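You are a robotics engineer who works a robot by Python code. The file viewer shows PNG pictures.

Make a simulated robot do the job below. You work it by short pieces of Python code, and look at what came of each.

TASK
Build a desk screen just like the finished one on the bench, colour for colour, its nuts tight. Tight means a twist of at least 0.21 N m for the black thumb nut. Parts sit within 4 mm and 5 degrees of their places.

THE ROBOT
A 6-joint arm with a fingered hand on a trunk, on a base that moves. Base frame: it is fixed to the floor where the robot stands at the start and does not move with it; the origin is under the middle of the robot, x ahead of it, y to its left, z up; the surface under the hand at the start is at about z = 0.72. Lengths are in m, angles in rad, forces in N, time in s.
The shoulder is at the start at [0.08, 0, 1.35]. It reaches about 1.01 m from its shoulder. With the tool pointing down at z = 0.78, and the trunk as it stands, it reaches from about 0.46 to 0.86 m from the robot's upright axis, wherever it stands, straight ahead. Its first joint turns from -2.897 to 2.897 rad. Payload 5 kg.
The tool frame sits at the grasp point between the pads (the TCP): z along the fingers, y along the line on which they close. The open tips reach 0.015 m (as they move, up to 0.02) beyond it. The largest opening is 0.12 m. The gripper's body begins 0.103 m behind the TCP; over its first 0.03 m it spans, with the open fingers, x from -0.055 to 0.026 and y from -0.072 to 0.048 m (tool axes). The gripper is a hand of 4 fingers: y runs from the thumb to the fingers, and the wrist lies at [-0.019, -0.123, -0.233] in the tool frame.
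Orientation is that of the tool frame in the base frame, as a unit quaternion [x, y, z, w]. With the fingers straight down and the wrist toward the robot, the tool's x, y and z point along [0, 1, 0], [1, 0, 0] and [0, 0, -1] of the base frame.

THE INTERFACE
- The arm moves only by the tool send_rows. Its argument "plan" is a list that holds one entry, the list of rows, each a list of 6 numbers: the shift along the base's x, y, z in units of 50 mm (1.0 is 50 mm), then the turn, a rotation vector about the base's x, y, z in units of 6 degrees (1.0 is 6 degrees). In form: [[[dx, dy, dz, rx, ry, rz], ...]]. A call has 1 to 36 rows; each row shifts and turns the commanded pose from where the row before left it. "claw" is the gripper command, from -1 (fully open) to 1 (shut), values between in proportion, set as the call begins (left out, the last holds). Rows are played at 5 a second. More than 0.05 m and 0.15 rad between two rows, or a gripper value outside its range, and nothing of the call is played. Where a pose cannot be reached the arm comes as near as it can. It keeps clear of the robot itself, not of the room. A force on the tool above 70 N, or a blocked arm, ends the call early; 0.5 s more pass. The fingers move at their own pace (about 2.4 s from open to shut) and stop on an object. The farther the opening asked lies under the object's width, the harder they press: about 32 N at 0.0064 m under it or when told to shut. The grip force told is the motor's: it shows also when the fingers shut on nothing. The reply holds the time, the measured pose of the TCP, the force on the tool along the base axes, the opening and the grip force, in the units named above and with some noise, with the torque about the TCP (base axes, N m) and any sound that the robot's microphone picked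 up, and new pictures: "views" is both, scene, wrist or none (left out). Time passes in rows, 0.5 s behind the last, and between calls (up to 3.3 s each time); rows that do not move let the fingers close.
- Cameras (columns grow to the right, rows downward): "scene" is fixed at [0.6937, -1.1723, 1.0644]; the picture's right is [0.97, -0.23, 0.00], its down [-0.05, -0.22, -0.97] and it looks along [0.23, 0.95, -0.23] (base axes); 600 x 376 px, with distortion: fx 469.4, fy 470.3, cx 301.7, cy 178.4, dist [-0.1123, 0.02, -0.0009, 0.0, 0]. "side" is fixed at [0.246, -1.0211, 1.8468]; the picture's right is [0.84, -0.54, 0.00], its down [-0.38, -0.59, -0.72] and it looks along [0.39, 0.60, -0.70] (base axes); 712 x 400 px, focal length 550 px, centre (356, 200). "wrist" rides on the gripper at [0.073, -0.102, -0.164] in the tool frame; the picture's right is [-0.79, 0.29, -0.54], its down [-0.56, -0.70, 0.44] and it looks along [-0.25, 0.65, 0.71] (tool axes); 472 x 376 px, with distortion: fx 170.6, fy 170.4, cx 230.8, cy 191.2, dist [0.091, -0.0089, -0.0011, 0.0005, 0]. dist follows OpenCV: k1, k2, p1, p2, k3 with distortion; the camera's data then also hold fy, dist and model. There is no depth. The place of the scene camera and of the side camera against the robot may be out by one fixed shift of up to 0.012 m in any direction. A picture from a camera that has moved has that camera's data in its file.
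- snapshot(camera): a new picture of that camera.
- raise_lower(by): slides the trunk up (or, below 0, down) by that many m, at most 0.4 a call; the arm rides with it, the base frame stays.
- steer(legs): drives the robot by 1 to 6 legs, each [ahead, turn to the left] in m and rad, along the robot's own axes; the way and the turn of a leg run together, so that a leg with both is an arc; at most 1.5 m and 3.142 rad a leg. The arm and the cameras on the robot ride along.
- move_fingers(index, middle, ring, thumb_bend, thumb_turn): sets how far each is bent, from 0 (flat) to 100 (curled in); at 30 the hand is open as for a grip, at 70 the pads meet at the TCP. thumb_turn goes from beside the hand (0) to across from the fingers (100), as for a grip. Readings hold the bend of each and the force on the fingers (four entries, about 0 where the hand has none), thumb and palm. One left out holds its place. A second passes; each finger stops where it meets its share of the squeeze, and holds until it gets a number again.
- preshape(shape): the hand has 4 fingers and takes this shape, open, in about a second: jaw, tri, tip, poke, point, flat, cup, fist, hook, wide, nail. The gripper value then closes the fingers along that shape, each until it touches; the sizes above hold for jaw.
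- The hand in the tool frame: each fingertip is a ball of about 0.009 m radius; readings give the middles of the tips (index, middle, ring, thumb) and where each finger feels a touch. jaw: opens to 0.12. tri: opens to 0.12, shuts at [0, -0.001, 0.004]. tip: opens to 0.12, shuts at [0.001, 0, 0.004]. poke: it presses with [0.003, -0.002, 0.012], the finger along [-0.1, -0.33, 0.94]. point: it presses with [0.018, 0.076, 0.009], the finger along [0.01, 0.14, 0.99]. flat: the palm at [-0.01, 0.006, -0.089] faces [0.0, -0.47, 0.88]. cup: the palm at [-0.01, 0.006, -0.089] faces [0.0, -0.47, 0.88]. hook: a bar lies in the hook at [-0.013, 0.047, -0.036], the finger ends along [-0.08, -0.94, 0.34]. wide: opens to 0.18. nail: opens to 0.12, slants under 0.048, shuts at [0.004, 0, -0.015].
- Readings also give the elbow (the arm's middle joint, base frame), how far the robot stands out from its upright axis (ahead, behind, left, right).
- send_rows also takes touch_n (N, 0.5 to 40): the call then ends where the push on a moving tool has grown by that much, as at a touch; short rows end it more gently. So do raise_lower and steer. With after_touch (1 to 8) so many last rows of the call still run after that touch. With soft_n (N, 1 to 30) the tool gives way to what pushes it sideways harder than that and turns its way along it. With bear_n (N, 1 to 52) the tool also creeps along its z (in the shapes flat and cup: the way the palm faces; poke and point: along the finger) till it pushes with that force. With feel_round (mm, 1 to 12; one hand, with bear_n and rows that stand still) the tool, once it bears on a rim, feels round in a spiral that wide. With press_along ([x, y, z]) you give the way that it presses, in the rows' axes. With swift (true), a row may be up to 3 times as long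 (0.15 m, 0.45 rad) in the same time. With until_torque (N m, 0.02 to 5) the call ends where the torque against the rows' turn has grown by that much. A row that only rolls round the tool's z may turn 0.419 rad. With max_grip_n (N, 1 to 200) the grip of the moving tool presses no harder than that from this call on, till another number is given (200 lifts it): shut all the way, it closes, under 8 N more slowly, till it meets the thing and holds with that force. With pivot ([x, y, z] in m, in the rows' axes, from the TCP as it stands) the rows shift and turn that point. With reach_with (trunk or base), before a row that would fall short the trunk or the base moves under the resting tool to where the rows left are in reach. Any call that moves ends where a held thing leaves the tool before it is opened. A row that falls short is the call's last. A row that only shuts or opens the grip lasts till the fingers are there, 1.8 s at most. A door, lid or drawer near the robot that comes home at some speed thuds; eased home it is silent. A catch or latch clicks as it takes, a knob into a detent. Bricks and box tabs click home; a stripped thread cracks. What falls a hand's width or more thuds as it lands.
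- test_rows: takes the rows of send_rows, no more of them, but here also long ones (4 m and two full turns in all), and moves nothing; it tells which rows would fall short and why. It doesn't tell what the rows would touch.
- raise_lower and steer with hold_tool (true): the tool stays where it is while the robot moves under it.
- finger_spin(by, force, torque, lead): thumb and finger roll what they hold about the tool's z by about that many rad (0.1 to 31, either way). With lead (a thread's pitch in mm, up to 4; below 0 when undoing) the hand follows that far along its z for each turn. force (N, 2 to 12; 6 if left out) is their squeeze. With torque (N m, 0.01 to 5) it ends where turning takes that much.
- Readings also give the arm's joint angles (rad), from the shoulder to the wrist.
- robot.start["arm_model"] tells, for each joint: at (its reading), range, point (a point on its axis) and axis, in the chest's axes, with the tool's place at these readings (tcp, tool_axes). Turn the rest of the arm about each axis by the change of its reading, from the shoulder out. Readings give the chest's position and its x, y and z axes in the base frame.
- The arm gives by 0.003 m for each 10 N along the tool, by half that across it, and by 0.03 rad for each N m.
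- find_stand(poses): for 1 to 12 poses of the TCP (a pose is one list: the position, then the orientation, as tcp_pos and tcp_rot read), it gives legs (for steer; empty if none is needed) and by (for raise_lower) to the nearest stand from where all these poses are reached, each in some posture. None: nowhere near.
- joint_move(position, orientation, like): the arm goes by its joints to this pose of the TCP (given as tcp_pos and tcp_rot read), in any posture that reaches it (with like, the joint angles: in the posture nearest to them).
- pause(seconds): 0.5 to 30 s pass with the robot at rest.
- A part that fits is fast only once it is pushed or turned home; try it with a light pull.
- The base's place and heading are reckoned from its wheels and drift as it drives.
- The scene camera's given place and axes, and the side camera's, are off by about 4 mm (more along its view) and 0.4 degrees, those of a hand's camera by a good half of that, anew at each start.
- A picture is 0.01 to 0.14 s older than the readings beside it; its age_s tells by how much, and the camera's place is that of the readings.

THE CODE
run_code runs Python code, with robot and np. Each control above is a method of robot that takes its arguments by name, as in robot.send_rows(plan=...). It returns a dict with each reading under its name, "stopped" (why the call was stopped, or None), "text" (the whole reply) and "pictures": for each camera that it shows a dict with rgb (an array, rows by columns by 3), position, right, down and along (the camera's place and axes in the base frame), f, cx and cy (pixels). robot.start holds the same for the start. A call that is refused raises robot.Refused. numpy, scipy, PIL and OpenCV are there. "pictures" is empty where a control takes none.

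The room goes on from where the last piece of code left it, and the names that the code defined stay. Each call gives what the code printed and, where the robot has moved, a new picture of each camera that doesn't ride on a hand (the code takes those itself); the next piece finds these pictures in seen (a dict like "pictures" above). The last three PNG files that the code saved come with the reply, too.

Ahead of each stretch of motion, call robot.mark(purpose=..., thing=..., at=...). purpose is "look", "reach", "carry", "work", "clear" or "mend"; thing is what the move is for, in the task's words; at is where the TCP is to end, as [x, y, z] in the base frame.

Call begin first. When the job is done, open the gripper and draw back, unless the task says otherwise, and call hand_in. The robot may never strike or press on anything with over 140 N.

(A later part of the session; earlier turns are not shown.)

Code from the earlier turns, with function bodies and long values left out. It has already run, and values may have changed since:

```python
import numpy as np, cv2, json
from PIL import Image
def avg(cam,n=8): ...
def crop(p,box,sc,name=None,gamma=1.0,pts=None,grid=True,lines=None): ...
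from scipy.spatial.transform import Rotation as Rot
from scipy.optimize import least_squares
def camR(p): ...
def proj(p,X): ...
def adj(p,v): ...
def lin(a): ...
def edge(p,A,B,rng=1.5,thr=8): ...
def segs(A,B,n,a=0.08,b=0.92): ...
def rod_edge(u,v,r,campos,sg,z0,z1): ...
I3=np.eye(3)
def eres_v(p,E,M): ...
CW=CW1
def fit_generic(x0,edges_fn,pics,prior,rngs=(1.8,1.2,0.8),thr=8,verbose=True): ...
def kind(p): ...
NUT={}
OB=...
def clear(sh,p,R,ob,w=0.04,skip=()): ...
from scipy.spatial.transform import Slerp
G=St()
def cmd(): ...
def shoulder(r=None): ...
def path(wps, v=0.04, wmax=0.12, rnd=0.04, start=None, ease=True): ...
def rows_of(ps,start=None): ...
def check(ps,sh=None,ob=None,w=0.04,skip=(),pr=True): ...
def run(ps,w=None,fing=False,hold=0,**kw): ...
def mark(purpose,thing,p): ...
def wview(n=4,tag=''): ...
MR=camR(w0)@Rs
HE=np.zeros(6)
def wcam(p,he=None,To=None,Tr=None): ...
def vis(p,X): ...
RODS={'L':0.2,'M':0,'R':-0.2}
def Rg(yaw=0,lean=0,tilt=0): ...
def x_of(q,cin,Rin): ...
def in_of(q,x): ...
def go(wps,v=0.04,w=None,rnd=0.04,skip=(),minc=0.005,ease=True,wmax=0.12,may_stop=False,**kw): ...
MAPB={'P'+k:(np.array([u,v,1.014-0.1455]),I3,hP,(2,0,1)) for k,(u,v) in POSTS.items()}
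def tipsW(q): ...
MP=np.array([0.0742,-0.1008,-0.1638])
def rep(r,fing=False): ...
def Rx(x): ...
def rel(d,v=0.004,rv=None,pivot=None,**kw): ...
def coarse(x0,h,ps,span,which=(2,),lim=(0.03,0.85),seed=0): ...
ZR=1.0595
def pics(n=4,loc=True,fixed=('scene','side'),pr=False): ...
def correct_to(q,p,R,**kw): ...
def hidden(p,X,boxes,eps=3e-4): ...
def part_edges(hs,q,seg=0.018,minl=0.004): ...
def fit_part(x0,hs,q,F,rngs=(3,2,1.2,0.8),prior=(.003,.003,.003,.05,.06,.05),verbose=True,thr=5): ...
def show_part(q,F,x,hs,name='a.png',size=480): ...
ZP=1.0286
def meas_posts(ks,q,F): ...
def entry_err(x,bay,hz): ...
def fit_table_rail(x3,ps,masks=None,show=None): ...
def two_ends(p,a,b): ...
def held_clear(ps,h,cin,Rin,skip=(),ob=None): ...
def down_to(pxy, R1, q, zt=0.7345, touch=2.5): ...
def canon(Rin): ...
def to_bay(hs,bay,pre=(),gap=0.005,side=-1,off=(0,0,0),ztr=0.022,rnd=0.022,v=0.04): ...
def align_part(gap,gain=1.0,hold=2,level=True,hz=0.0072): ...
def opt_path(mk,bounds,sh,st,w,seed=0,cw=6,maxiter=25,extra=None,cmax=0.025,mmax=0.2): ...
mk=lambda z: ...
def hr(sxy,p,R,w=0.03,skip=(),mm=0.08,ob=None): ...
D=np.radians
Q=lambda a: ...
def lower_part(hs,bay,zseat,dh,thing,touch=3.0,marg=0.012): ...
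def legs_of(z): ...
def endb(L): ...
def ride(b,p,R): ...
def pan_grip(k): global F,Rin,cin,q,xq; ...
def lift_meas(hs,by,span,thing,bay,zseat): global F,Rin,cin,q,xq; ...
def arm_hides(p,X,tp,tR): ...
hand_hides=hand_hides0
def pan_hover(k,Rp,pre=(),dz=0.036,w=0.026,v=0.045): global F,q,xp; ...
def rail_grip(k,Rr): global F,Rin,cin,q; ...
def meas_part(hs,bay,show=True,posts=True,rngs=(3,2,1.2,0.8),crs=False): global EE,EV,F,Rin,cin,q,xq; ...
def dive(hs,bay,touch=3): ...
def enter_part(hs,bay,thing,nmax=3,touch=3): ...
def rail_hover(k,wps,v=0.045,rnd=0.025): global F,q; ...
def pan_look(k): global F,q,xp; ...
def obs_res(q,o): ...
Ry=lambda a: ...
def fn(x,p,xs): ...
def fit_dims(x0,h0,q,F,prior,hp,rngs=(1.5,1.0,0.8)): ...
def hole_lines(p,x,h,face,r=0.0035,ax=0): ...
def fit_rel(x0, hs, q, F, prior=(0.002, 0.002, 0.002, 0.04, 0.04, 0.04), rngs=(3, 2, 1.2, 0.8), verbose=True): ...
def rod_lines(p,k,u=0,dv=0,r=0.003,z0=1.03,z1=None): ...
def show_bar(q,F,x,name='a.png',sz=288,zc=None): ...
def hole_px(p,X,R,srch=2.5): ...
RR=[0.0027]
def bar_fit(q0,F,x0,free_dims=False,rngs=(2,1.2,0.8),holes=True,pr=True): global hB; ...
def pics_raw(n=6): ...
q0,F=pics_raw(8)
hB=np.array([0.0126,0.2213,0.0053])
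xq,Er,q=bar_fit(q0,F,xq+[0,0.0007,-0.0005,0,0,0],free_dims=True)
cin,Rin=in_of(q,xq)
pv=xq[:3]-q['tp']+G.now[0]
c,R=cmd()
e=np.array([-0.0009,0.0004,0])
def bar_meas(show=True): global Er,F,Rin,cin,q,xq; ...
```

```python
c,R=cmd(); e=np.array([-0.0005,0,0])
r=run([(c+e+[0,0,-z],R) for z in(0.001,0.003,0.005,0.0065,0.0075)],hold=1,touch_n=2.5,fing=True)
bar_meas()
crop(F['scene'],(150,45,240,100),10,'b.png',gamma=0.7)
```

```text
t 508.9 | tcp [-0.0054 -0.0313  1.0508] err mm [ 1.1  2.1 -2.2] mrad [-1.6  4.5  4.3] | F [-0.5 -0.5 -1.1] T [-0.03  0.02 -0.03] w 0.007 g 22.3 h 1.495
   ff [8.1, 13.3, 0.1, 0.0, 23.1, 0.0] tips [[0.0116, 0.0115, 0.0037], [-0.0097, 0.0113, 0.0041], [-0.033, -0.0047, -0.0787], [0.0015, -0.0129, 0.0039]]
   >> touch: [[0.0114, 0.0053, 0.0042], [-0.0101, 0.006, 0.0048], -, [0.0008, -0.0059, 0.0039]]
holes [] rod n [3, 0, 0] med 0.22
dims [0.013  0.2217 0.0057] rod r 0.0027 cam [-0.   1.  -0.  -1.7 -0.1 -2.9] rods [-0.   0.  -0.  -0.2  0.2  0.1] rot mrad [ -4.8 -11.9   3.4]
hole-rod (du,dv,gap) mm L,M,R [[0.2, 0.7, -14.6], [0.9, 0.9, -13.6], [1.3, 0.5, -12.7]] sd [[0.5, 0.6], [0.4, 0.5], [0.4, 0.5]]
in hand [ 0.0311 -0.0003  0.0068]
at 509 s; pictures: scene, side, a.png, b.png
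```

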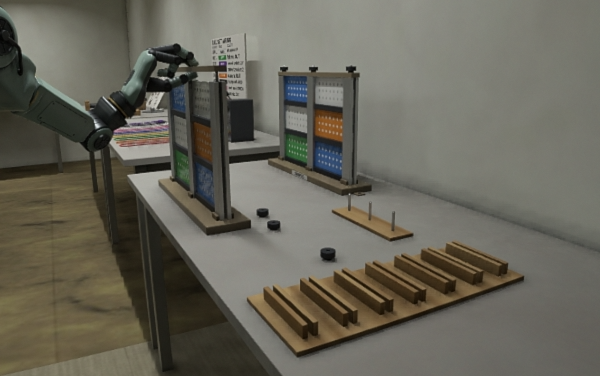

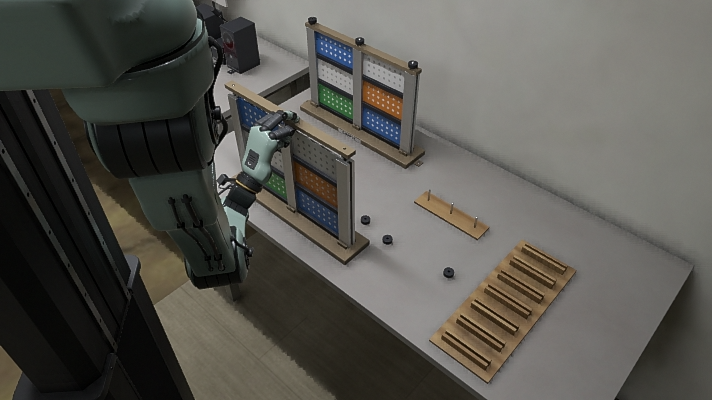

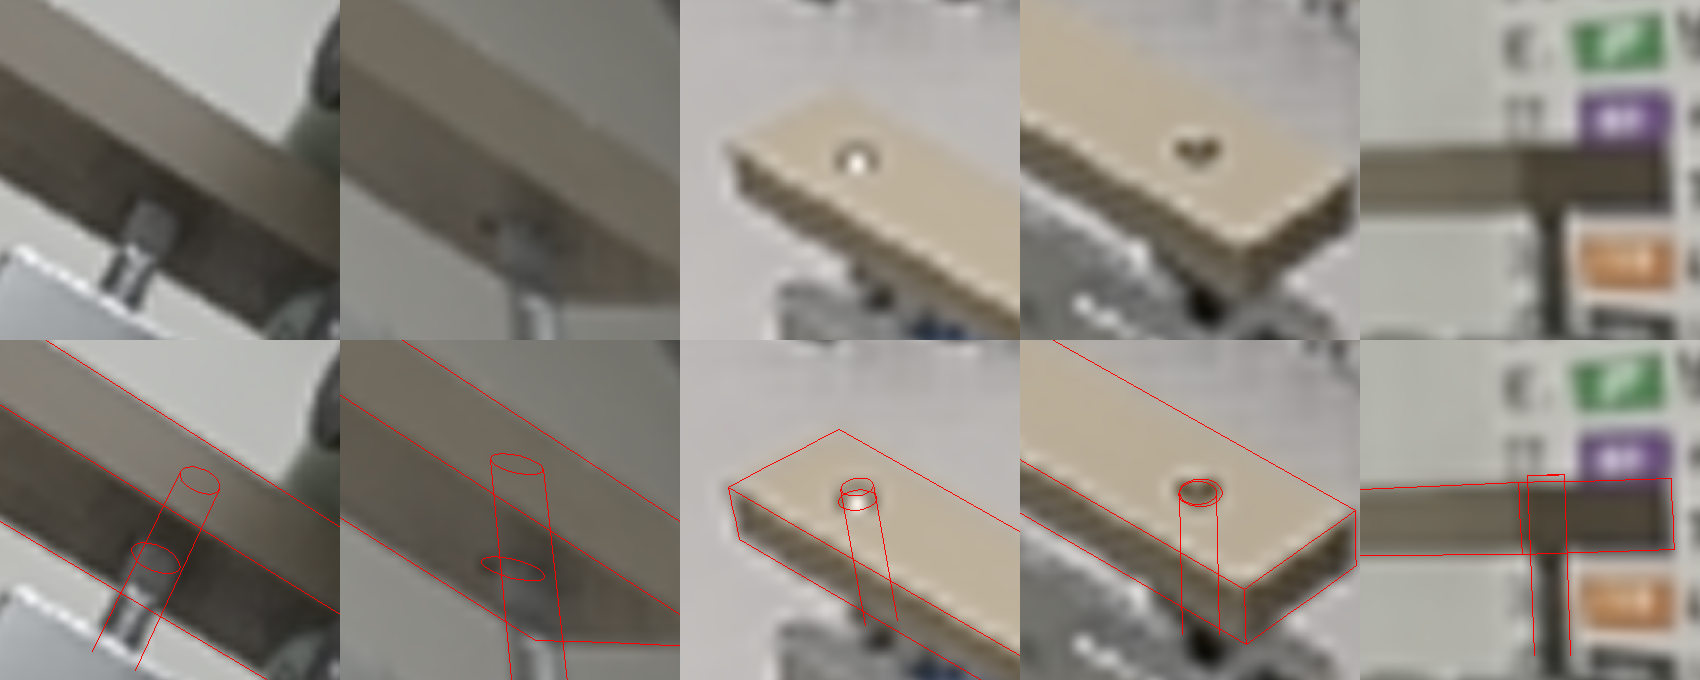

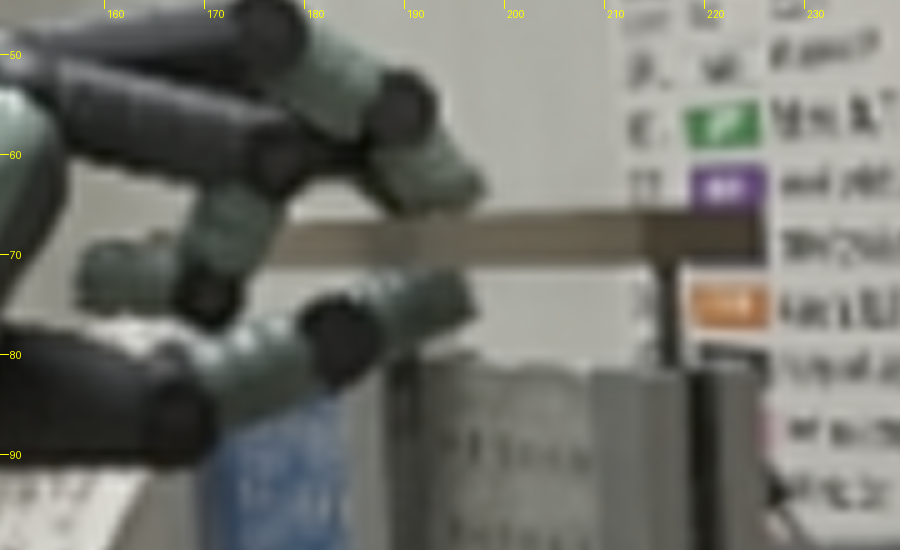

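```python
c,R=cmd(); mark('clear','top bar',c+[-0.06,0,-0.01])
run([],w=0.016,hold=2,fing=True)
r=run([(c+np.array(d),R) for d in((-0.004,-0.0005,0),(-0.010,-0.001,0),(-0.0155,-0.0015,-0.001),(-0.019,-0.002,-0.005),(-0.022,-0.002,-0.009),(-0.027,-0.002,-0.011),(-0.04,-0.002,-0.011),(-0.055,-0.002,-0.011),(-0.06,-0.002,-0.011))],fing=True)
q,F=pics_raw(5); xs_=np.array([0,0,ZP+hB[2],0,0,0])
xs_=fit_generic(xs_,part_edges([hB],q),list(F.values()),(.001,.001,.003,.02,.02,.005),rngs=(2,1.2,0.8),thr=5)
show_part(q,F,xs_,[hB],size=480)
```

```text
t 510.3 | tcp [-0.0057 -0.0317  1.0516] err mm [ 0.8  1.7 -1.4] mrad [1.8 2.9 3.8] | F [-0.1 -0.3 -0.9] T [-0.02  0.02  0.  ] w 0.016 g 0.1 h 1.495
   ff [0.0, 0.0, 0.1, 0.0, 3.2, 0.0] tips [[0.0112, 0.014, 0.0041], [-0.0093, 0.0169, 0.005], [-0.033, -0.0047, -0.0787], [0.0008, -0.0173, 0.0034]]
   >> touch: [-, -, -, [0.0016, -0.0187, 0.0051]]
t 512.6 | tcp [-0.0653 -0.0348  1.0405] err mm [ 1.2  0.7 -1.5] mrad [1.4 6.  1.9] | F [0.3 0.6 0. ] T [-0.01  0.01  0.03] w 0.0153 g 0.2 h 1.495
   ff [0.1, 0.0, 0.1, 0.0, 0.0, 0.1] tips [[0.0111, 0.0168, 0.0047], [-0.0106, 0.016, 0.0046], [-0.0333, -0.008, -0.0657], [0.0005, -0.0179, 0.0038]]
n [67, 77] med res px 0.1 x [ 0.0004 -0.0001  1.0321 -0.0034  0.0127 -0.0003] sd [0.0002 0.0004 0.0001 0.0009 0.0069 0.0011]
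at 513 s; pictures: scene, side, a.png
```

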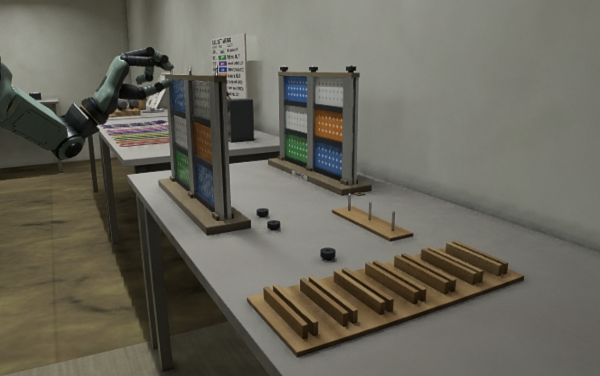

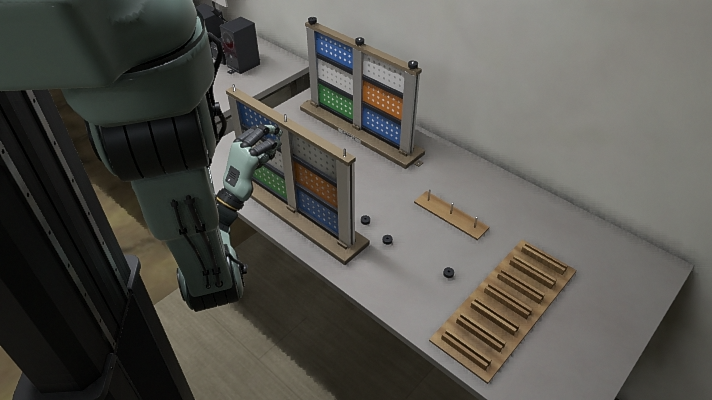

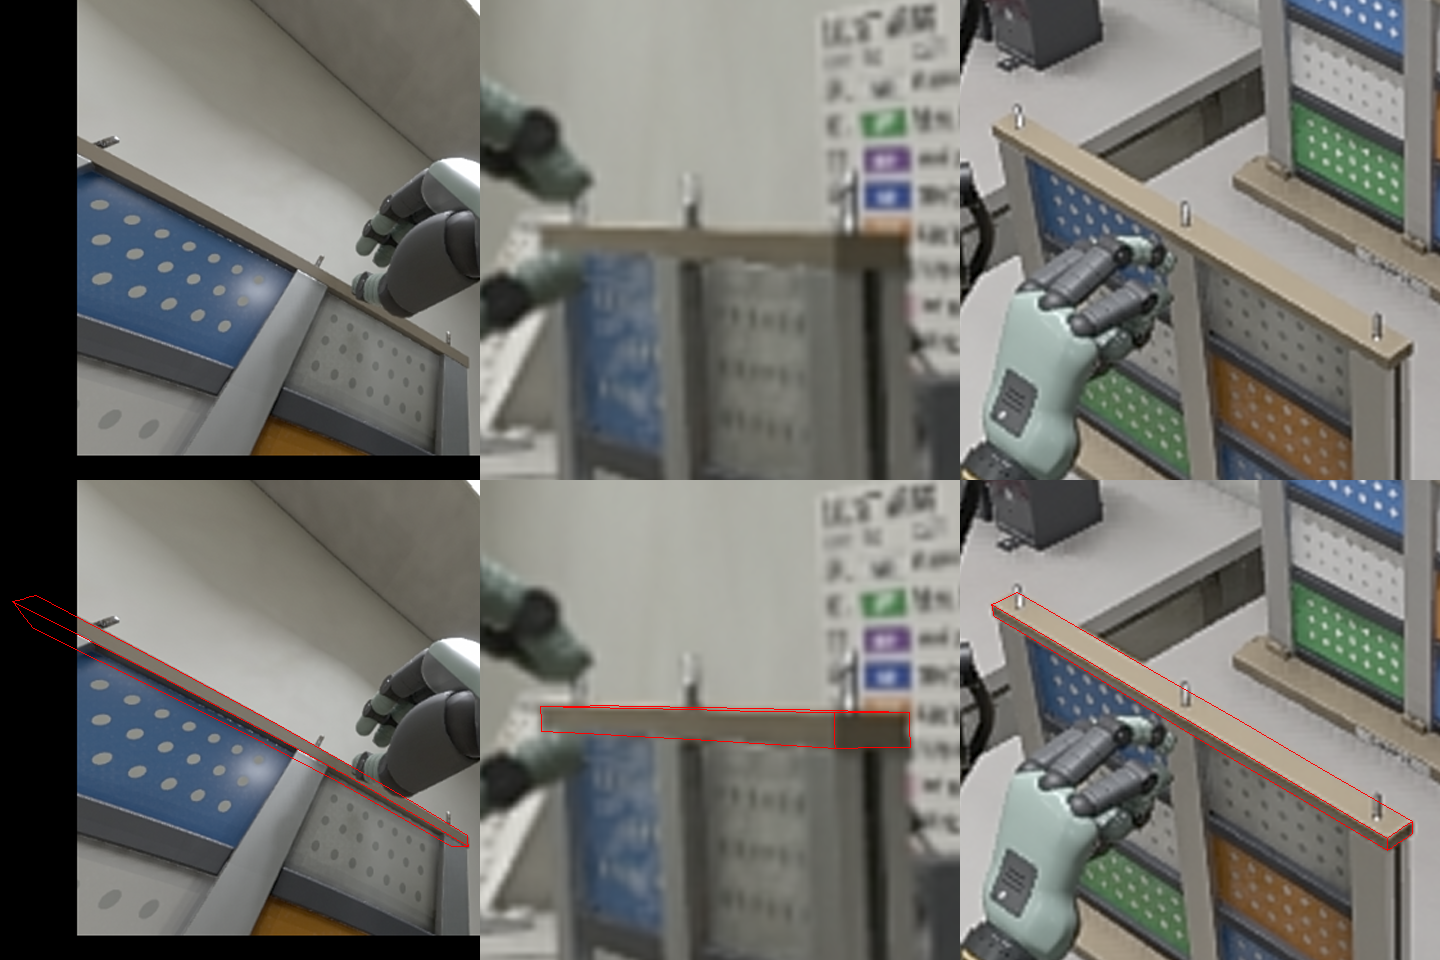

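```python
MAPB['top']=(np.array([0.0003,0,1.0322]),I3,np.array([0.0128,0.2215,0.0054]),(1,)); OB['top']=((0,0,1.032),(0.013,0.222,0.006))
for k in('rodL','rodM','rodR'): pass
Fs={c:dict(CW[c],rgb=avg(c,10)['rgb']) for c in('scene','side')}
ims=[]
for p,X,s in((Fs['scene'],NUT['n3'][:3],14),(Fs['scene'],NUT['n2'][:3],14),(Fs['scene'],[0.409,0.1228-0.2,1.045],14),(Fs['side'],NUT['n3'][:3],12),(Fs['side'],[0.409,0.1228-0.2,1.045],12)):
    cc=proj(p,X)[0].astype(int); ims.append(np.array(crop(p,(cc[0]-s,cc[1]-s+2,cc[0]+s,cc[1]+s+2),170/s,gamma=0.55,grid=False).resize((340,340))))
Image.fromarray(np.concatenate(ims,1)).save('a.png')
sh=shoulder()
for k in NUT:
    for yw in(0,30,45,60,75,90):
        print(k,yw,[(h,)+tuple(np.round(clear(np.r_[sh[:2],h],np.r_[NUT[k][:2],0.735],Rg(D(yw),0,0),OB,0.04)[:2],3).tolist()) for h in(1.38,1.42,1.46,1.495)])
for k in RODS:
    for yw in(0,30,45,60):
        print(k,yw,[(h,)+tuple(np.round(clear(np.r_[sh[:2],h],np.array([0,RODS[k],1.06]),Rg(D(yw),0,0),OB,0.04,skip=('rod'+k,))[:2],3).tolist()) for h in(1.42,1.495,1.55)])
```

```text
n1 0 [(1.38, -0.046, 0.403), (1.42, -0.046, 0.342), (1.46, -0.046, 0.263), (1.495, -0.046, 0.162)]
n1 30 [(1.38, -0.016, 0.393), (1.42, -0.016, 0.33), (1.46, -0.016, 0.249), (1.495, -0.016, 0.14)]
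n1 45 [(1.38, -0.016, 0.361), (1.42, -0.016, 0.293), (1.46, -0.016, 0.199), (1.495, -1, -1)]
n1 60 [(1.38, -0.013, 0.308), (1.42, -0.013, 0.228), (1.46, -0.013, 0.088), (1.495, -1, -1)]
n1 75 [(1.38, 0.015, 0.229), (1.42, 0.015, 0.108), (1.46, -1, -1), (1.495, -1, -1)]
n1 90 [(1.38, -1, -1), (1.42, -1, -1), (1.46, -1, -1), (1.495, -1, -1)]
n2 0 [(1.38, -0.022, 0.471), (1.42, -0.022, 0.416), (1.46, -0.022, 0.35), (1.495, -0.022, 0.278)]
n2 30 [(1.38, 0.023, 0.446), (1.42, 0.023, 0.389), (1.46, 0.023, 0.319), (1.495, 0.023, 0.24)]
n2 45 [(1.38, 0.052, 0.41), (1.42, 0.052, 0.35), (1.46, 0.052, 0.273), (1.495, 0.052, 0.177)]
n2 60 [(1.38, 0.062, 0.359), (1.42, 0.062, 0.291), (1.46, 0.062, 0.197), (1.495, -1, -1)]
n2 75 [(1.38, 0.057, 0.29), (1.42, 0.057, 0.205), (1.46, -1, -1), (1.495, -1, -1)]
n2 90 [(1.38, 0.051, 0.195), (1.42, -1, -1), (1.46, -1, -1), (1.495, -1, -1)]
n3 0 [(1.38, 0.097, 0.45), (1.42, 0.097, 0.393), (1.46, 0.097, 0.324), (1.495, 0.097, 0.246)]
n3 30 [(1.38, 0.092, 0.385), (1.42, 0.092, 0.321), (1.46, 0.092, 0.237), (1.495, 0.092, 0.118)]
n3 45 [(1.38, 0.089, 0.327), (1.42, 0.089, 0.253), (1.46, 0.089, 0.138), (1.495, -1, -1)]
n3 60 [(1.38, 0.091, 0.248), (1.42, 0.091, 0.144), (1.46, -1, -1), (1.495, -1, -1)]
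n3 75 [(1.38, 0.097, 0.125), (1.42, -1, -1), (1.46, -1, -1), (1.495, -1, -1)]
n3 90 [(1.38, -1, -1), (1.42, -1, -1), (1.46, -1, -1), (1.495, -1, -1)]
L 0 [(1.42, 0.039, 0.317), (1.495, 0.039, 0.264), (1.55, 0.039, 0.198)]
L 30 [(1.42, 0.034, 0.398), (1.495, 0.034, 0.354), (1.55, 0.034, 0.305)]
L 45 [(1.42, 0.033, 0.403), (1.495, 0.033, 0.36), (1.55, 0.033, 0.312)]
L 60 [(1.42, 0.034, 0.386), (1.495, 0.034, 0.342), (1.55, 0.034, 0.291)]
M 0 [(1.42, 0.039, 0.213), (1.495, 0.039, 0.377), (1.55, 0.039, 0.504)]
M 30 [(1.42, 0.033, 0.308), (1.495, 0.033, 0.494), (1.55, 0.033, 0.575)]
M 45 [(1.42, 0.03, 0.315), (1.495, 0.03, 0.499), (1.55, 0.03, 0.567)]
M 60 [(1.42, 0.029, 0.295), (1.495, 0.029, 0.468), (1.55, 0.029, 0.544)]
R 0 [(1.42, 0.039, 0.133), (1.495, 0.039, 0.342), (1.55, 0.039, 0.496)]
R 30 [(1.42, 0.033, 0.163), (1.495, 0.033, 0.376), (1.55, 0.033, 0.532)]
R 45 [(1.42, 0.03, 0.135), (1.495, 0.03, 0.331), (1.55, 0.03, 0.478)]
R 60 [(1.42, 0.029, 0.083), (1.495, 0.029, 0.259), (1.55, 0.029, 0.392)]
at 513 s; pictures: a.png
```

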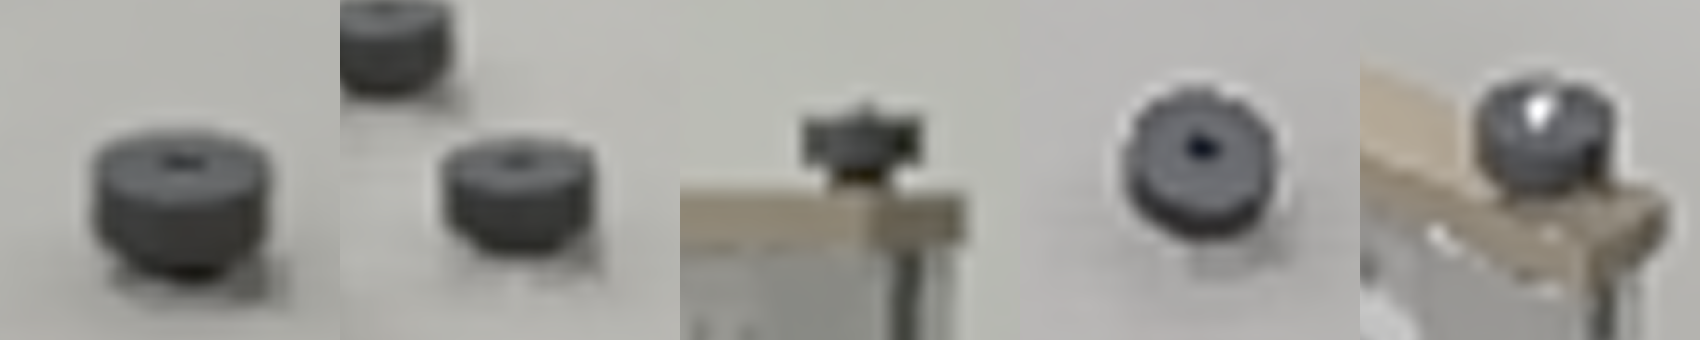

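```python
c,R=cmd(); Rn=Rg(D(37),0,0); pg=np.r_[NUT['n2'][:2],0.735]; sl=Slerp([0,1],Rot.from_matrix([R,Rg(D(15),0,0)]))
wp=[(np.array([-0.105,-0.12,1.0]),sl(0.45).as_matrix()),(np.array([-0.095,-0.31,0.91]),sl(0.9).as_matrix()),(np.array([0.0,-0.345,0.85]),Rg(D(28),0,0)),(pg+[-0.004,-0.008,0.055],Rn),(pg+[0,0,0.025],Rn)]
ps=path(wp,v=0.045,rnd=0.03); b_=check(ps,w=0.06); print(clear(sh,c,R,OB,0.12),check(ps[:6],w=0.11)); print(robot.test_rows(plan=[rows_of(ps+[(pg,Rn)])])['text'].split('\n')[0])
assert b_[0]>0.012 and b_[1]>0.05
mark('reach','thumb nut',pg)
rep(robot.preshape(shape='tip'))
go(wp,v=0.045,rnd=0.03,w=0.04,max_grip_n=10,fing=True)
q,F=pics(n=6,pr=True)
def nut_lines(p,x,r=0.0131,hh=0.010,rh=0.003):
    R=Rx(x); th=np.linspace(0,2*np.pi,40); L=[]
    for rr,z in((r,0),(r,-hh),(rh,0),(0.0075,-0.016)):
        L.append([tuple(a) for a in proj(p,x[:3]+np.c_[rr*np.cos(th),rr*np.sin(th),np.full(40,z)]@R.T)])
    return L
def show_nut(q,F,x,name='a.png',extra=None,sz=420,sw=24):
    ims=[]
    for p,s in((q,sw),(F['scene'],13),(F['side'],13)):
        cc=np.round(proj(p,x[:3]-[0,0,0.008])[0]).astype(int); Ls=nut_lines(p,x)+(extra(p) if extra else [])
        ims.append(np.concatenate([np.array(crop(p,(cc[0]-s,cc[1]-s,cc[0]+s,cc[1]+s),sz/2/s,gamma=0.55,lines=l,grid=False).resize((sz,sz))) for l in(None,Ls)]))
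    Image.fromarray(np.concatenate(ims,1)).save(name)
xn=np.r_[NUT['n2'][:2],0.7343,0,0,0]; show_nut(q,F,xn); print(q['tp'],tipsW(q))
```

```text
rows 20 clear 0.037 pR/4 at row 19; joint margin 0.28 at row 19
rows 6 clear 0.057 top/26 at row 5; joint margin 0.35 at row 0
(np.float64(0.06859823675933478), np.float64(0.30662699589660103), 'pM/17') (np.float64(0.057129644634799776), np.float64(0.34536824699827595))
every row is in reach
t 513.5 | tcp [-0.0653 -0.0351  1.0407] err mm [ 1.2  0.4 -1.3] mrad [2.1 5.1 1.9] | F [ 0.6 -0.1  0.1] T [ 0.02 -0.02 -0.  ] w 0.1148 g 0.2 h 1.495
rows 20 clear 0.037 pR/4 at row 19; joint margin 0.28 at row 19
t 518.1 | tcp [ 0.0905 -0.268   0.7589] err mm [ 1.3  0.8 -1.1] mrad [-2.6  5.1  2.4] | F [-0.1 -0.2 -0.7] T [-0.02 -0.    0.03] w 0.0391 g 0.0 h 1.495
   ff [0.1, 0.1, 0.0, 0.1, 0.0, 0.1] tips [[-0.0001, 0.0292, 0.005], [-0.0106, -0.0042, -0.0544], [-0.0333, -0.0085, -0.065], [0.0004, -0.0295, 0.0045]]
loc: dots 44 edges 1 shift mm [-1.2 -1.3 -1.1] rot mrad [2.9 0.5 0.6] sd [1.1 0.3 1.2 1.4 2.3 1.2] med 0.39
[ 0.0893 -0.2687  0.7577] [[ 0.1126 -0.2512  0.7526]
 [ 0.0926 -0.2797  0.8121]
 [ 0.103  -0.3004  0.8226]
 [ 0.0655 -0.2862  0.7533]]
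at 518 s; pictures: scene, side, a.png
```

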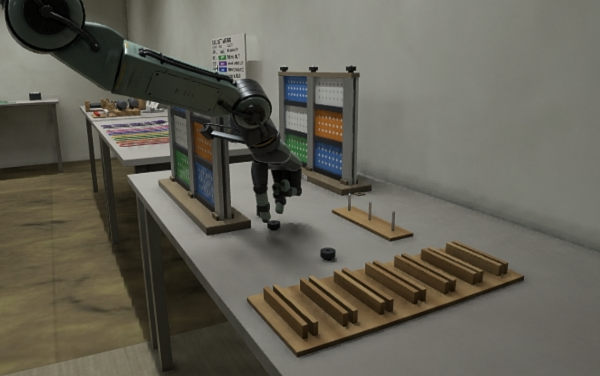

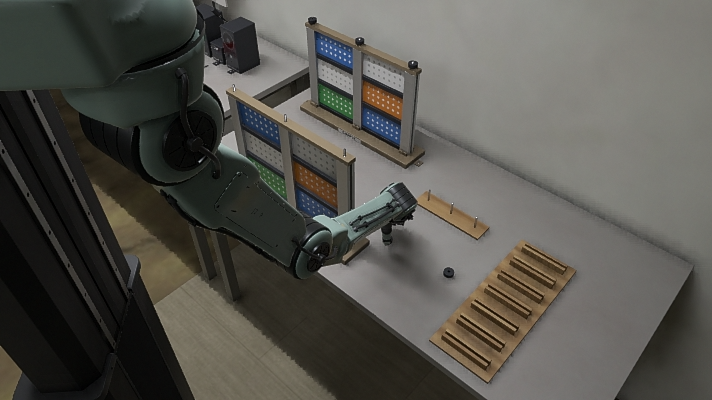

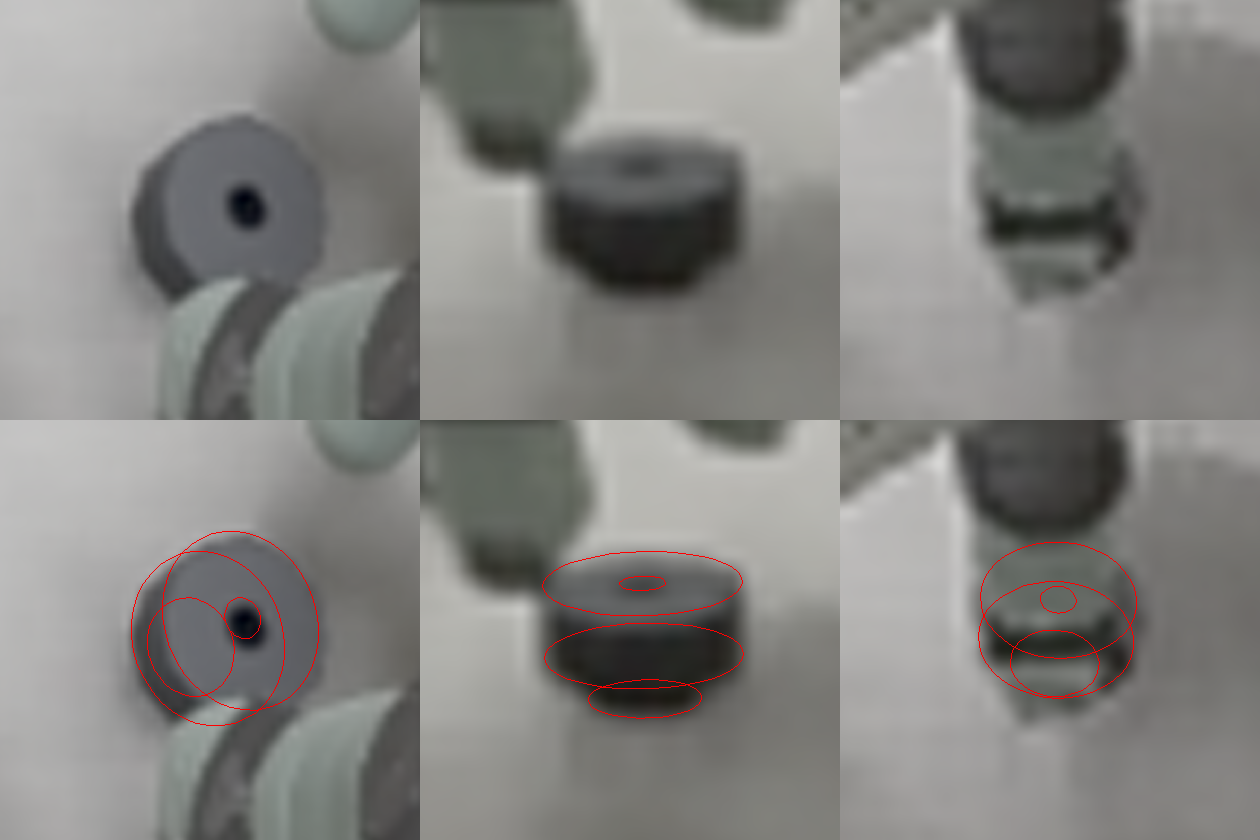

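```python
NR,NH=0.0130,0.010
def finger_caps(q):
    T=np.array(G.r['fingertips']); S=[]
    for t,d in((T[0],np.array([0.05,0.55,-0.83])),(T[3],np.array([0,-0.33,-0.94]))):
        for s in np.arange(-0.004,0.05,0.005): S.append([*(q['tp']+q['tR']@(t+d*s)),0.0095+max(s,0)*0.08])
    return np.array(S)
def sph_hides(p,X,S):
    d=X-p['position']; L=np.linalg.norm(d,axis=1); d=d/L[:,None]; w=S[:,:3]-p['position']; t=d@w.T
    return ((np.sqrt(np.maximum((w*w).sum(1)-t*t,0))<S[:,3])&(t<L[:,None]+0.004)).any(1)
def nut_segs(p,x,q):
    R=Rx(x); lp=R.T@(p['position']-x[:3]); E=[]; wr=kind(p)=='wrist'; n=20 if wr else 10; az=np.arctan2(lp[1],lp[0])
    P=lambda a,z,r=NR:np.array([r*np.cos(a),r*np.sin(a),z])
    el=np.arctan2(lp[2],np.hypot(*lp[:2]))
    for i in range(n):
        a=az+2*np.pi*(i+0.5)/n; da=0.12 if wr else 0.22; near=np.cos(a-az)
        if el>0.15:
            E.append([P(a-da,0,NR/np.cos(da)),P(a+da,0,NR/np.cos(da))])
            if near>0.3 and(abs(np.sin(a-az))>0.65 or np.tan(el)*(NR-0.0075)>0.007): E.append([P(a-da,-NH,NR/np.cos(da)),P(a+da,-NH,NR/np.cos(da))])
    if el<=0.15:
        t=np.array([-np.sin(az),np.cos(az),0]); zt=NR*abs(np.tan(el))*0.8
        for s0 in(-0.010,-0.003,0.004): E.append([t*s0+[0,0,zt],t*(s0+0.006)+[0,0,zt]])
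    for sg in(-1,1): E.append([P(az+sg*np.pi/2,-0.0015),P(az+sg*np.pi/2,-NH+0.0015)])
    E=np.array(E); m=x[:3]+E.mean(1)@R.T; keep=~sph_hides(p,m,finger_caps(q))
    if not wr: keep&=~hand_hides(p,m,q['tp'],q['tR'],grow=0)
    return E[keep]
def dark_px(p,X,R,r=0.003,lim=0.009):
    im=lin(p['rgb']).mean(2); c=proj(p,[X,X+0.001*R[:,0],X+0.001*R[:,1]]); J=(c[1:]-c[0]).T/0.001; c=c[0]
    rr=int(np.abs(J).sum(1).max()*lim)+2; x0,y0=np.round(c).astype(int)
    xs,ys=np.meshgrid(np.arange(x0-rr,x0+rr+1),np.arange(y0-rr,y0+rr+1)); d=np.c_[xs.ravel()-c[0],ys.ravel()-c[1]]; m=np.linalg.norm(d@np.linalg.inv(J).T,axis=1)<lim
    d=d[m]; val=im[ys.ravel()[m],xs.ravel()[m]]; bg=np.median(val); w=np.clip(0.8*bg-val,0,None)
    if w.sum()<1.5*bg: return None
    return c+(d*w[:,None]).sum(0)/w.sum()
def nut_fit(x0,q,F,prior=(.003,.003,.003,.05,.05),rngs=(2.5,1.5,1.0),hole=True,pr=True):
    x=np.array(x0,float); x0=x.copy(); cams=[q]+list(F.values())
    for rng in rngs:
        R=Rx(x); obs=[]
        for p in cams:
            E=nut_segs(p,x,q)
            if not len(E): obs.append((E,None)); continue
            ms=[edge(p,a,b,rng if kind(p)=='wrist' else min(rng,1.2),4) for a,b in x[:3]+E@R.T]; ok=[m is not None for m in ms]
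            obs.append((E[ok],np.array([m[0] for m in ms if m])))
        hp=dark_px(q,x[:3],R) if hole and not sph_hides(q,x[None,:3],finger_caps(q))[0] else None
        def f(y):
            xx=np.r_[y,x0[5]]; R=Rx(xx); r=[eres_v(p,xx[:3]+E@R.T,M)/0.25 for p,(E,M) in zip(cams,obs) if len(E)]
            if hp is not None: r.append((proj(q,xx[:3])[0]-hp)/0.15)
            return np.concatenate(r+[(y-x0[:5])/np.array(prior)])
        so=least_squares(f,x[:5],loss='cauchy',x_scale=np.array(prior)); x=np.r_[so.x,x0[5]]
    if pr: print('nut n',[len(E) for E,_ in obs],'hole',hp is not None,'med',round(np.median(np.abs(so.fun[:-5]))*0.25,2),x,'sd',np.sqrt(np.diag(np.linalg.pinv(so.jac.T@so.jac))))
    return x
xn=nut_fit(xn,q,F,prior=(.003,.003,.002,.002,.002)); show_nut(q,F,xn); print('in tool',q['tR'].T@(xn[:3]-q['tp']))
```

```text
nut n [21, 12, 5] hole True med 0.21 [ 0.0889 -0.2696  0.734   0.0002 -0.0002  0.    ] sd [0.0003 0.0002 0.0004 0.002  0.002 ]
in tool [-0.0005 -0.0008  0.0237]
at 518 s; pictures: a.png
```

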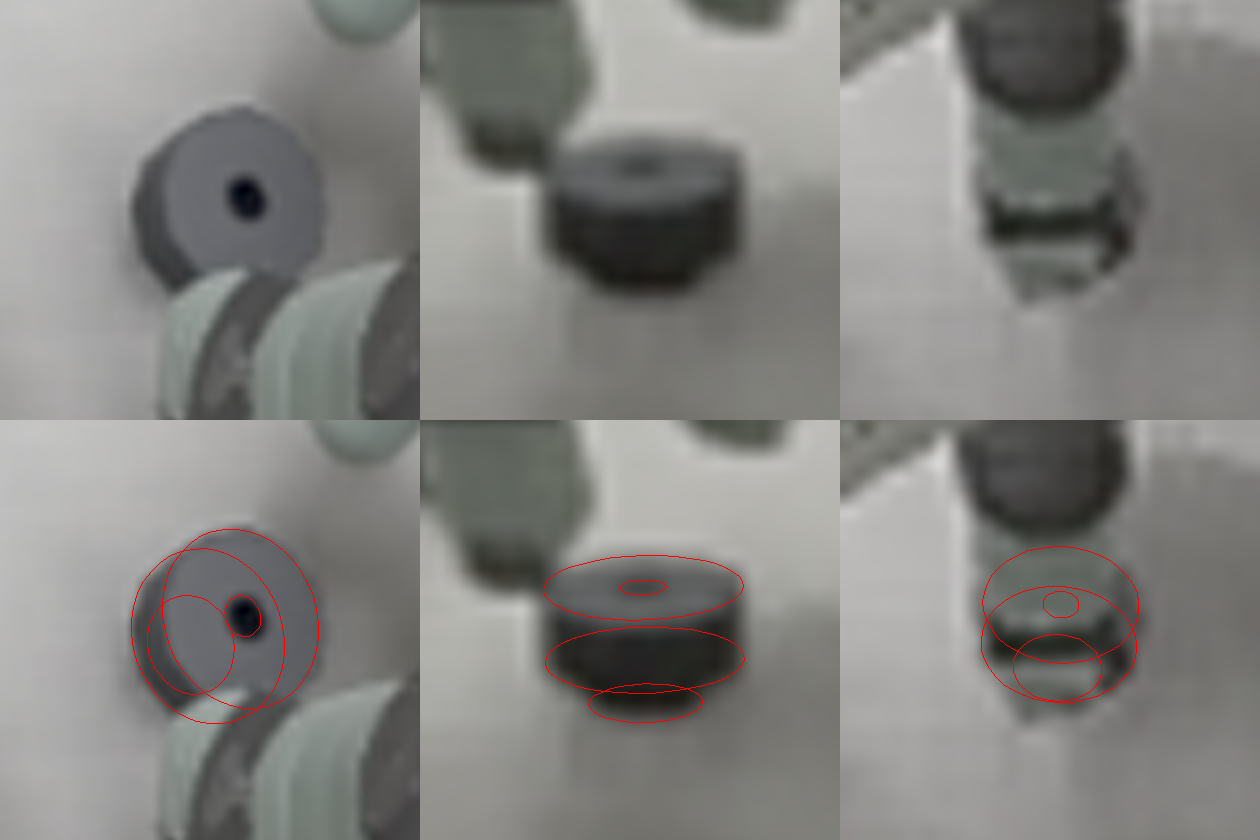

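```python
def nut_down(Rn):
    global q,F,xn
    r=down_to(xn[:2]-(Rn@[0.001,-0.001,0])[:2],Rn,q,zt=0.7345,touch=2.0)
    q0,F=pics(n=5,loc=False); q=q0
    xn=nut_fit(np.r_[xn[:2],q['tp'][2]-0.0005,0,0,0],q,{},prior=(.004,.004,.0003,.002,.002)); show_nut(q,F,xn); ci=q['tR'].T@(xn[:3]-q['tp']); print('in tool',ci,q['tp'],'tilt',Rot.from_matrix(q['tR']@Rn.T).as_rotvec())
    return r,ci
r,ci=nut_down(Rn)
```

```text
t 520.8 | tcp [ 0.0901 -0.269   0.7341] err mm [0. 0. 0.] mrad [0. 0. 0.] | F [ 0.5 -0.2 -0.7] T [ 0.03 -0.02  0.03] w 0.0391 g 0.1 h 1.495
   ff [1.0, 0.1, 0.0, 0.1, 0.0, 0.0] tips [[-0.0001, 0.0292, 0.005], [-0.0106, -0.0042, -0.0544], [-0.0333, -0.0085, -0.065], [0.0004, -0.0295, 0.0045]]
   >> touch: [[0.0039, 0.0312, 0.0158], -, -, -]
   >> stopped in row 11: the force on the tool changed by as much as was asked; the commanded pose now lies on the row's line, as far along as the tool got
nut n [30] hole True med 0.13 [ 0.0832 -0.2689  0.742  -0.0001  0.0001  0.    ] sd [0.0007 0.0001 0.0011 0.002  0.002 ]
in tool [ 0.0042 -0.0056 -0.0079] [ 0.0901 -0.269   0.7341] tilt [-0.0024  0.0059 -0.0006]
at 521 s; pictures: scene, side, a.png
```

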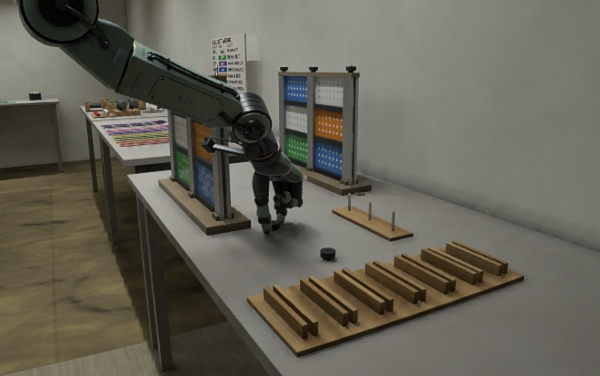

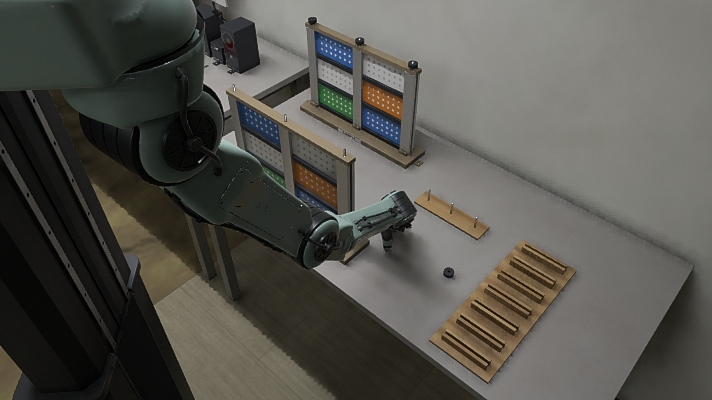

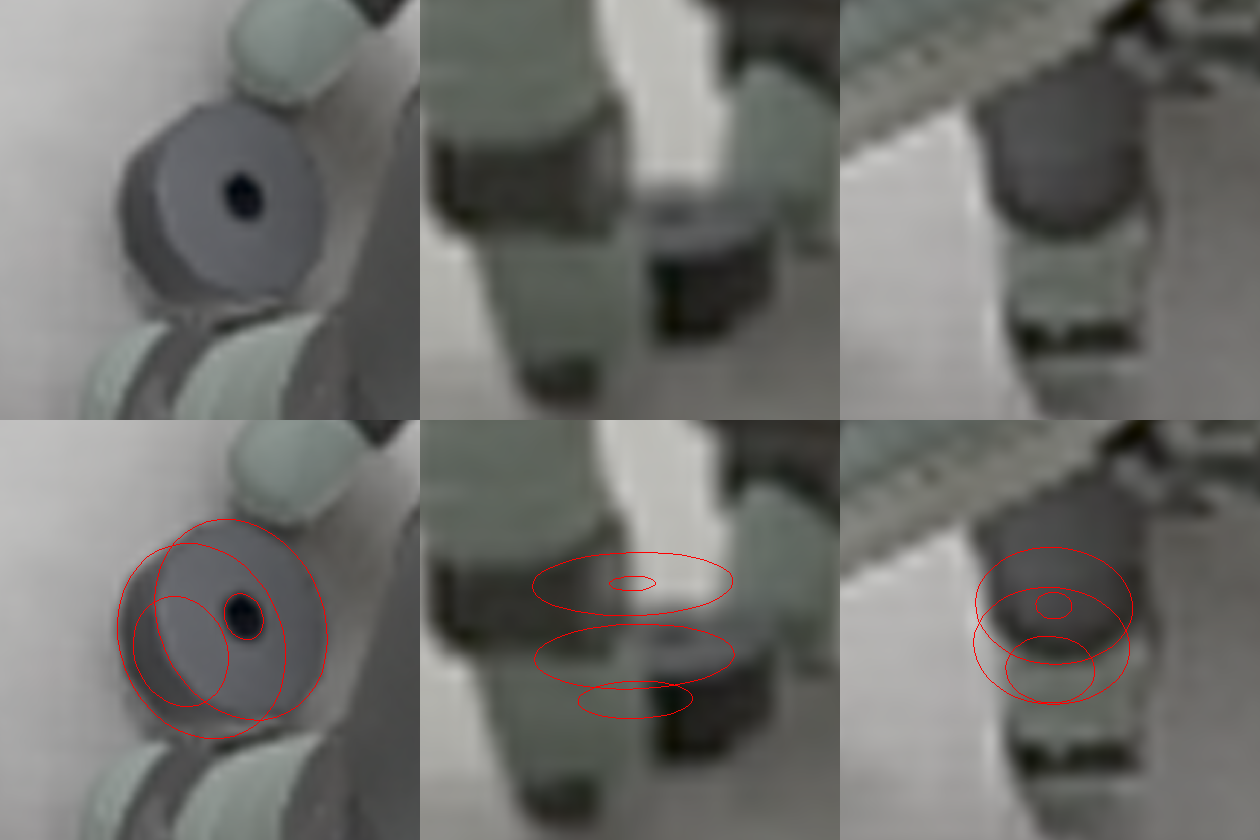

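```python
def rob(r): return np.sign(r)*np.sqrt(np.log1p(r*r))
def nut_fit(x0,q,F,prior=(.003,.003,.003,.05,.05),rngs=(2.5,1.5,1.0),hole=True,pr=True):
    x=np.array(x0,float); x0=x.copy(); cams=[q]+list(F.values())
    for rng in rngs:
        R=Rx(x); obs=[]
        for p in cams:
            E=nut_segs(p,x,q)
            if not len(E): obs.append((E,None)); continue
            ms=[edge(p,a,b,rng if kind(p)=='wrist' else min(rng,1.2),4) for a,b in x[:3]+E@R.T]; ok=[m is not None for m in ms]
            obs.append((E[ok],np.array([m[0] for m in ms if m])))
        hp=dark_px(q,x[:3],R) if hole and not sph_hides(q,x[None,:3],finger_caps(q))[0] else None
        def f(y):
            xx=np.r_[y,x0[5]]; R=Rx(xx); r=[rob(eres_v(p,xx[:3]+E@R.T,M)/0.25) for p,(E,M) in zip(cams,obs) if len(E)]
            if hp is not None: r.append(rob((proj(q,xx[:3])[0]-hp)/0.15))
            return np.concatenate(r+[(y-x0[:5])/np.array(prior)])
        so=least_squares(f,x[:5],x_scale=np.array(prior)); x=np.r_[so.x,x0[5]]
    G.nres=float((so.fun**2).sum())
    if pr: print('nut n',[len(E) for E,_ in obs],'hole',hp is not None,'med',round(np.median(np.abs(so.fun[:-5]))*0.25,2),x,'sd',np.sqrt(np.diag(np.linalg.pinv(so.jac.T@so.jac))))
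    return x
for NR in(0.013,0.0133,0.0136,0.0139,0.0142):
  for NH in(0.010,0.011):
    x=nut_fit(np.r_[0.0895,-0.269,0.734,0,0,0],q,{},prior=(.004,.004,.0001,.002,.002),pr=False); print(NR,NH,round(G.nres,1),q['tR'].T@(x[:3]-q['tp']))
```

```text
0.013 0.01 26.0 [ 0.0016 -0.0009  0.0001]
0.013 0.011 34.2 [ 0.0009 -0.0009  0.    ]
0.0133 0.01 27.9 [ 0.0008 -0.0008  0.    ]
0.0133 0.011 24.2 [ 0.0007 -0.0008  0.    ]
0.0136 0.01 21.5 [ 0.0007 -0.0008  0.    ]
0.0136 0.011 20.2 [ 0.0006 -0.0007  0.0001]
0.0139 0.01 22.5 [ 0.0007 -0.0007  0.0001]
0.0139 0.011 27.7 [ 0.0005 -0.0006  0.0001]
0.0142 0.01 32.6 [ 0.0004 -0.001   0.0001]
0.0142 0.011 37.2 [ 0.0001 -0.0005  0.0001]
at 521 s; pictures: none, as the robot has not moved
```

```python
NR,NH=0.0136,0.0105
def nut_in(q,x): return q['tR'].T@(x[:3]-q['tp']),q['tR'].T@Rx(x)[:,2]
def nut_x(q,ci,ax):
    a=q['tR']@ax; return np.r_[q['tp']+q['tR']@ci,-a[1],a[0],0]
def nut_pick(k,pre):
    global q,F,xn,nci,nax
    r=run([],w=0,hold=3,max_grip_n=9,fing=True)
    q,F=pics(n=5,loc=False); xn=nut_fit(np.r_[(q['tp']+q['tR']@[0.001,-0.001,0])[:2],q['tp'][2]-0.0001,0,0,0],q,{},prior=(.004,.004,.0002,.03,.03)); nci,nax=nut_in(q,xn); print('in tool',nci,nax)
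    assert r['finger forces'][0]>5 and 0.018<r['gripper_width']<0.03
    mark('carry','thumb nut',[0,RODS[k],1.072])
    c,R=cmd(); go([(c+[0,0,0.012],R)]+pre,v=0.03,rnd=0.012,fing=True)
    q,F=pics(n=6,pr=True); xn=nut_fit(nut_x(q,nci,nax),q,F,prior=(.002,.002,.001,.05,.05)); nci,nax=nut_in(q,xn); print('in tool',nci,nax); show_nut(q,F,xn)
nut_pick('L',[(np.array([0.089,-0.272,0.82]),Rn)])
```

```text
t 522.7 | tcp [ 0.0906 -0.2696  0.7331] err mm [ 0.5 -0.6 -0.9] mrad [-0.6 -1.4  2.1] | F [0.  0.1 0.7] T [0.01 0.04 0.03] w 0.0237 g 8.8 h 1.495
   ff [7.1, 0.0, 0.0, 0.0, 7.0, 0.1] tips [[0.0017, 0.0196, 0.004], [-0.0106, -0.0046, -0.0652], [-0.0323, -0.0069, -0.0747], [0.0001, -0.0209, 0.0035]]
   >> touch: [[0.0034, 0.0131, 0.0048], -, -, [-0.0014, -0.0133, 0.0033]]
nut n [16] hole True med 0.08 [ 0.0901 -0.2686  0.733   0.0057  0.009   0.    ] sd [0.0002 0.0001 0.0002 0.0228 0.0178]
in tool [0.0011 0.0002 0.0001] [-0.0097 -0.0016 -1.    ]
rows 5 clear 0.036 pR/4 at row 0; joint margin 0.24 at row 0
t 524.2 | tcp [ 0.0907 -0.2725  0.8206] err mm [ 1.7 -0.5  0.6] mrad [  0.6 -10.1   1.2] | F [-0.3  0.2 -0.9] T [-0.03 -0.04  0.04] w 0.0244 g 9.3 h 1.495
   ff [7.2, 0.0, 0.0, 0.0, 7.1, 0.1] tips [[0.0017, 0.0196, 0.004], [-0.0107, -0.0027, -0.0697], [-0.0333, -0.0046, -0.0773], [0.0014, -0.0215, 0.0033]]
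   >> touch: [[0.0029, 0.0141, 0.0054], -, -, [0.0001, -0.0131, 0.0033]]
loc: dots 63 edges 7 shift mm [-1.1  0.4 -0.7] rot mrad [-0.6 -0.1 -0.4] sd [0.4 0.3 0.6 0.8 1.2 0.6] med 0.31
nut n [19, 2, 0] hole True med 0.08 [ 0.0885 -0.2705  0.8206 -0.0087  0.0176  0.    ] sd [0.0003 0.0001 0.0004 0.0238 0.0144]
in tool [ 0.002   0.0002 -0.0008] [-0.0098  0.0274 -0.9996]
at 524 s; pictures: scene, side, a.png
```

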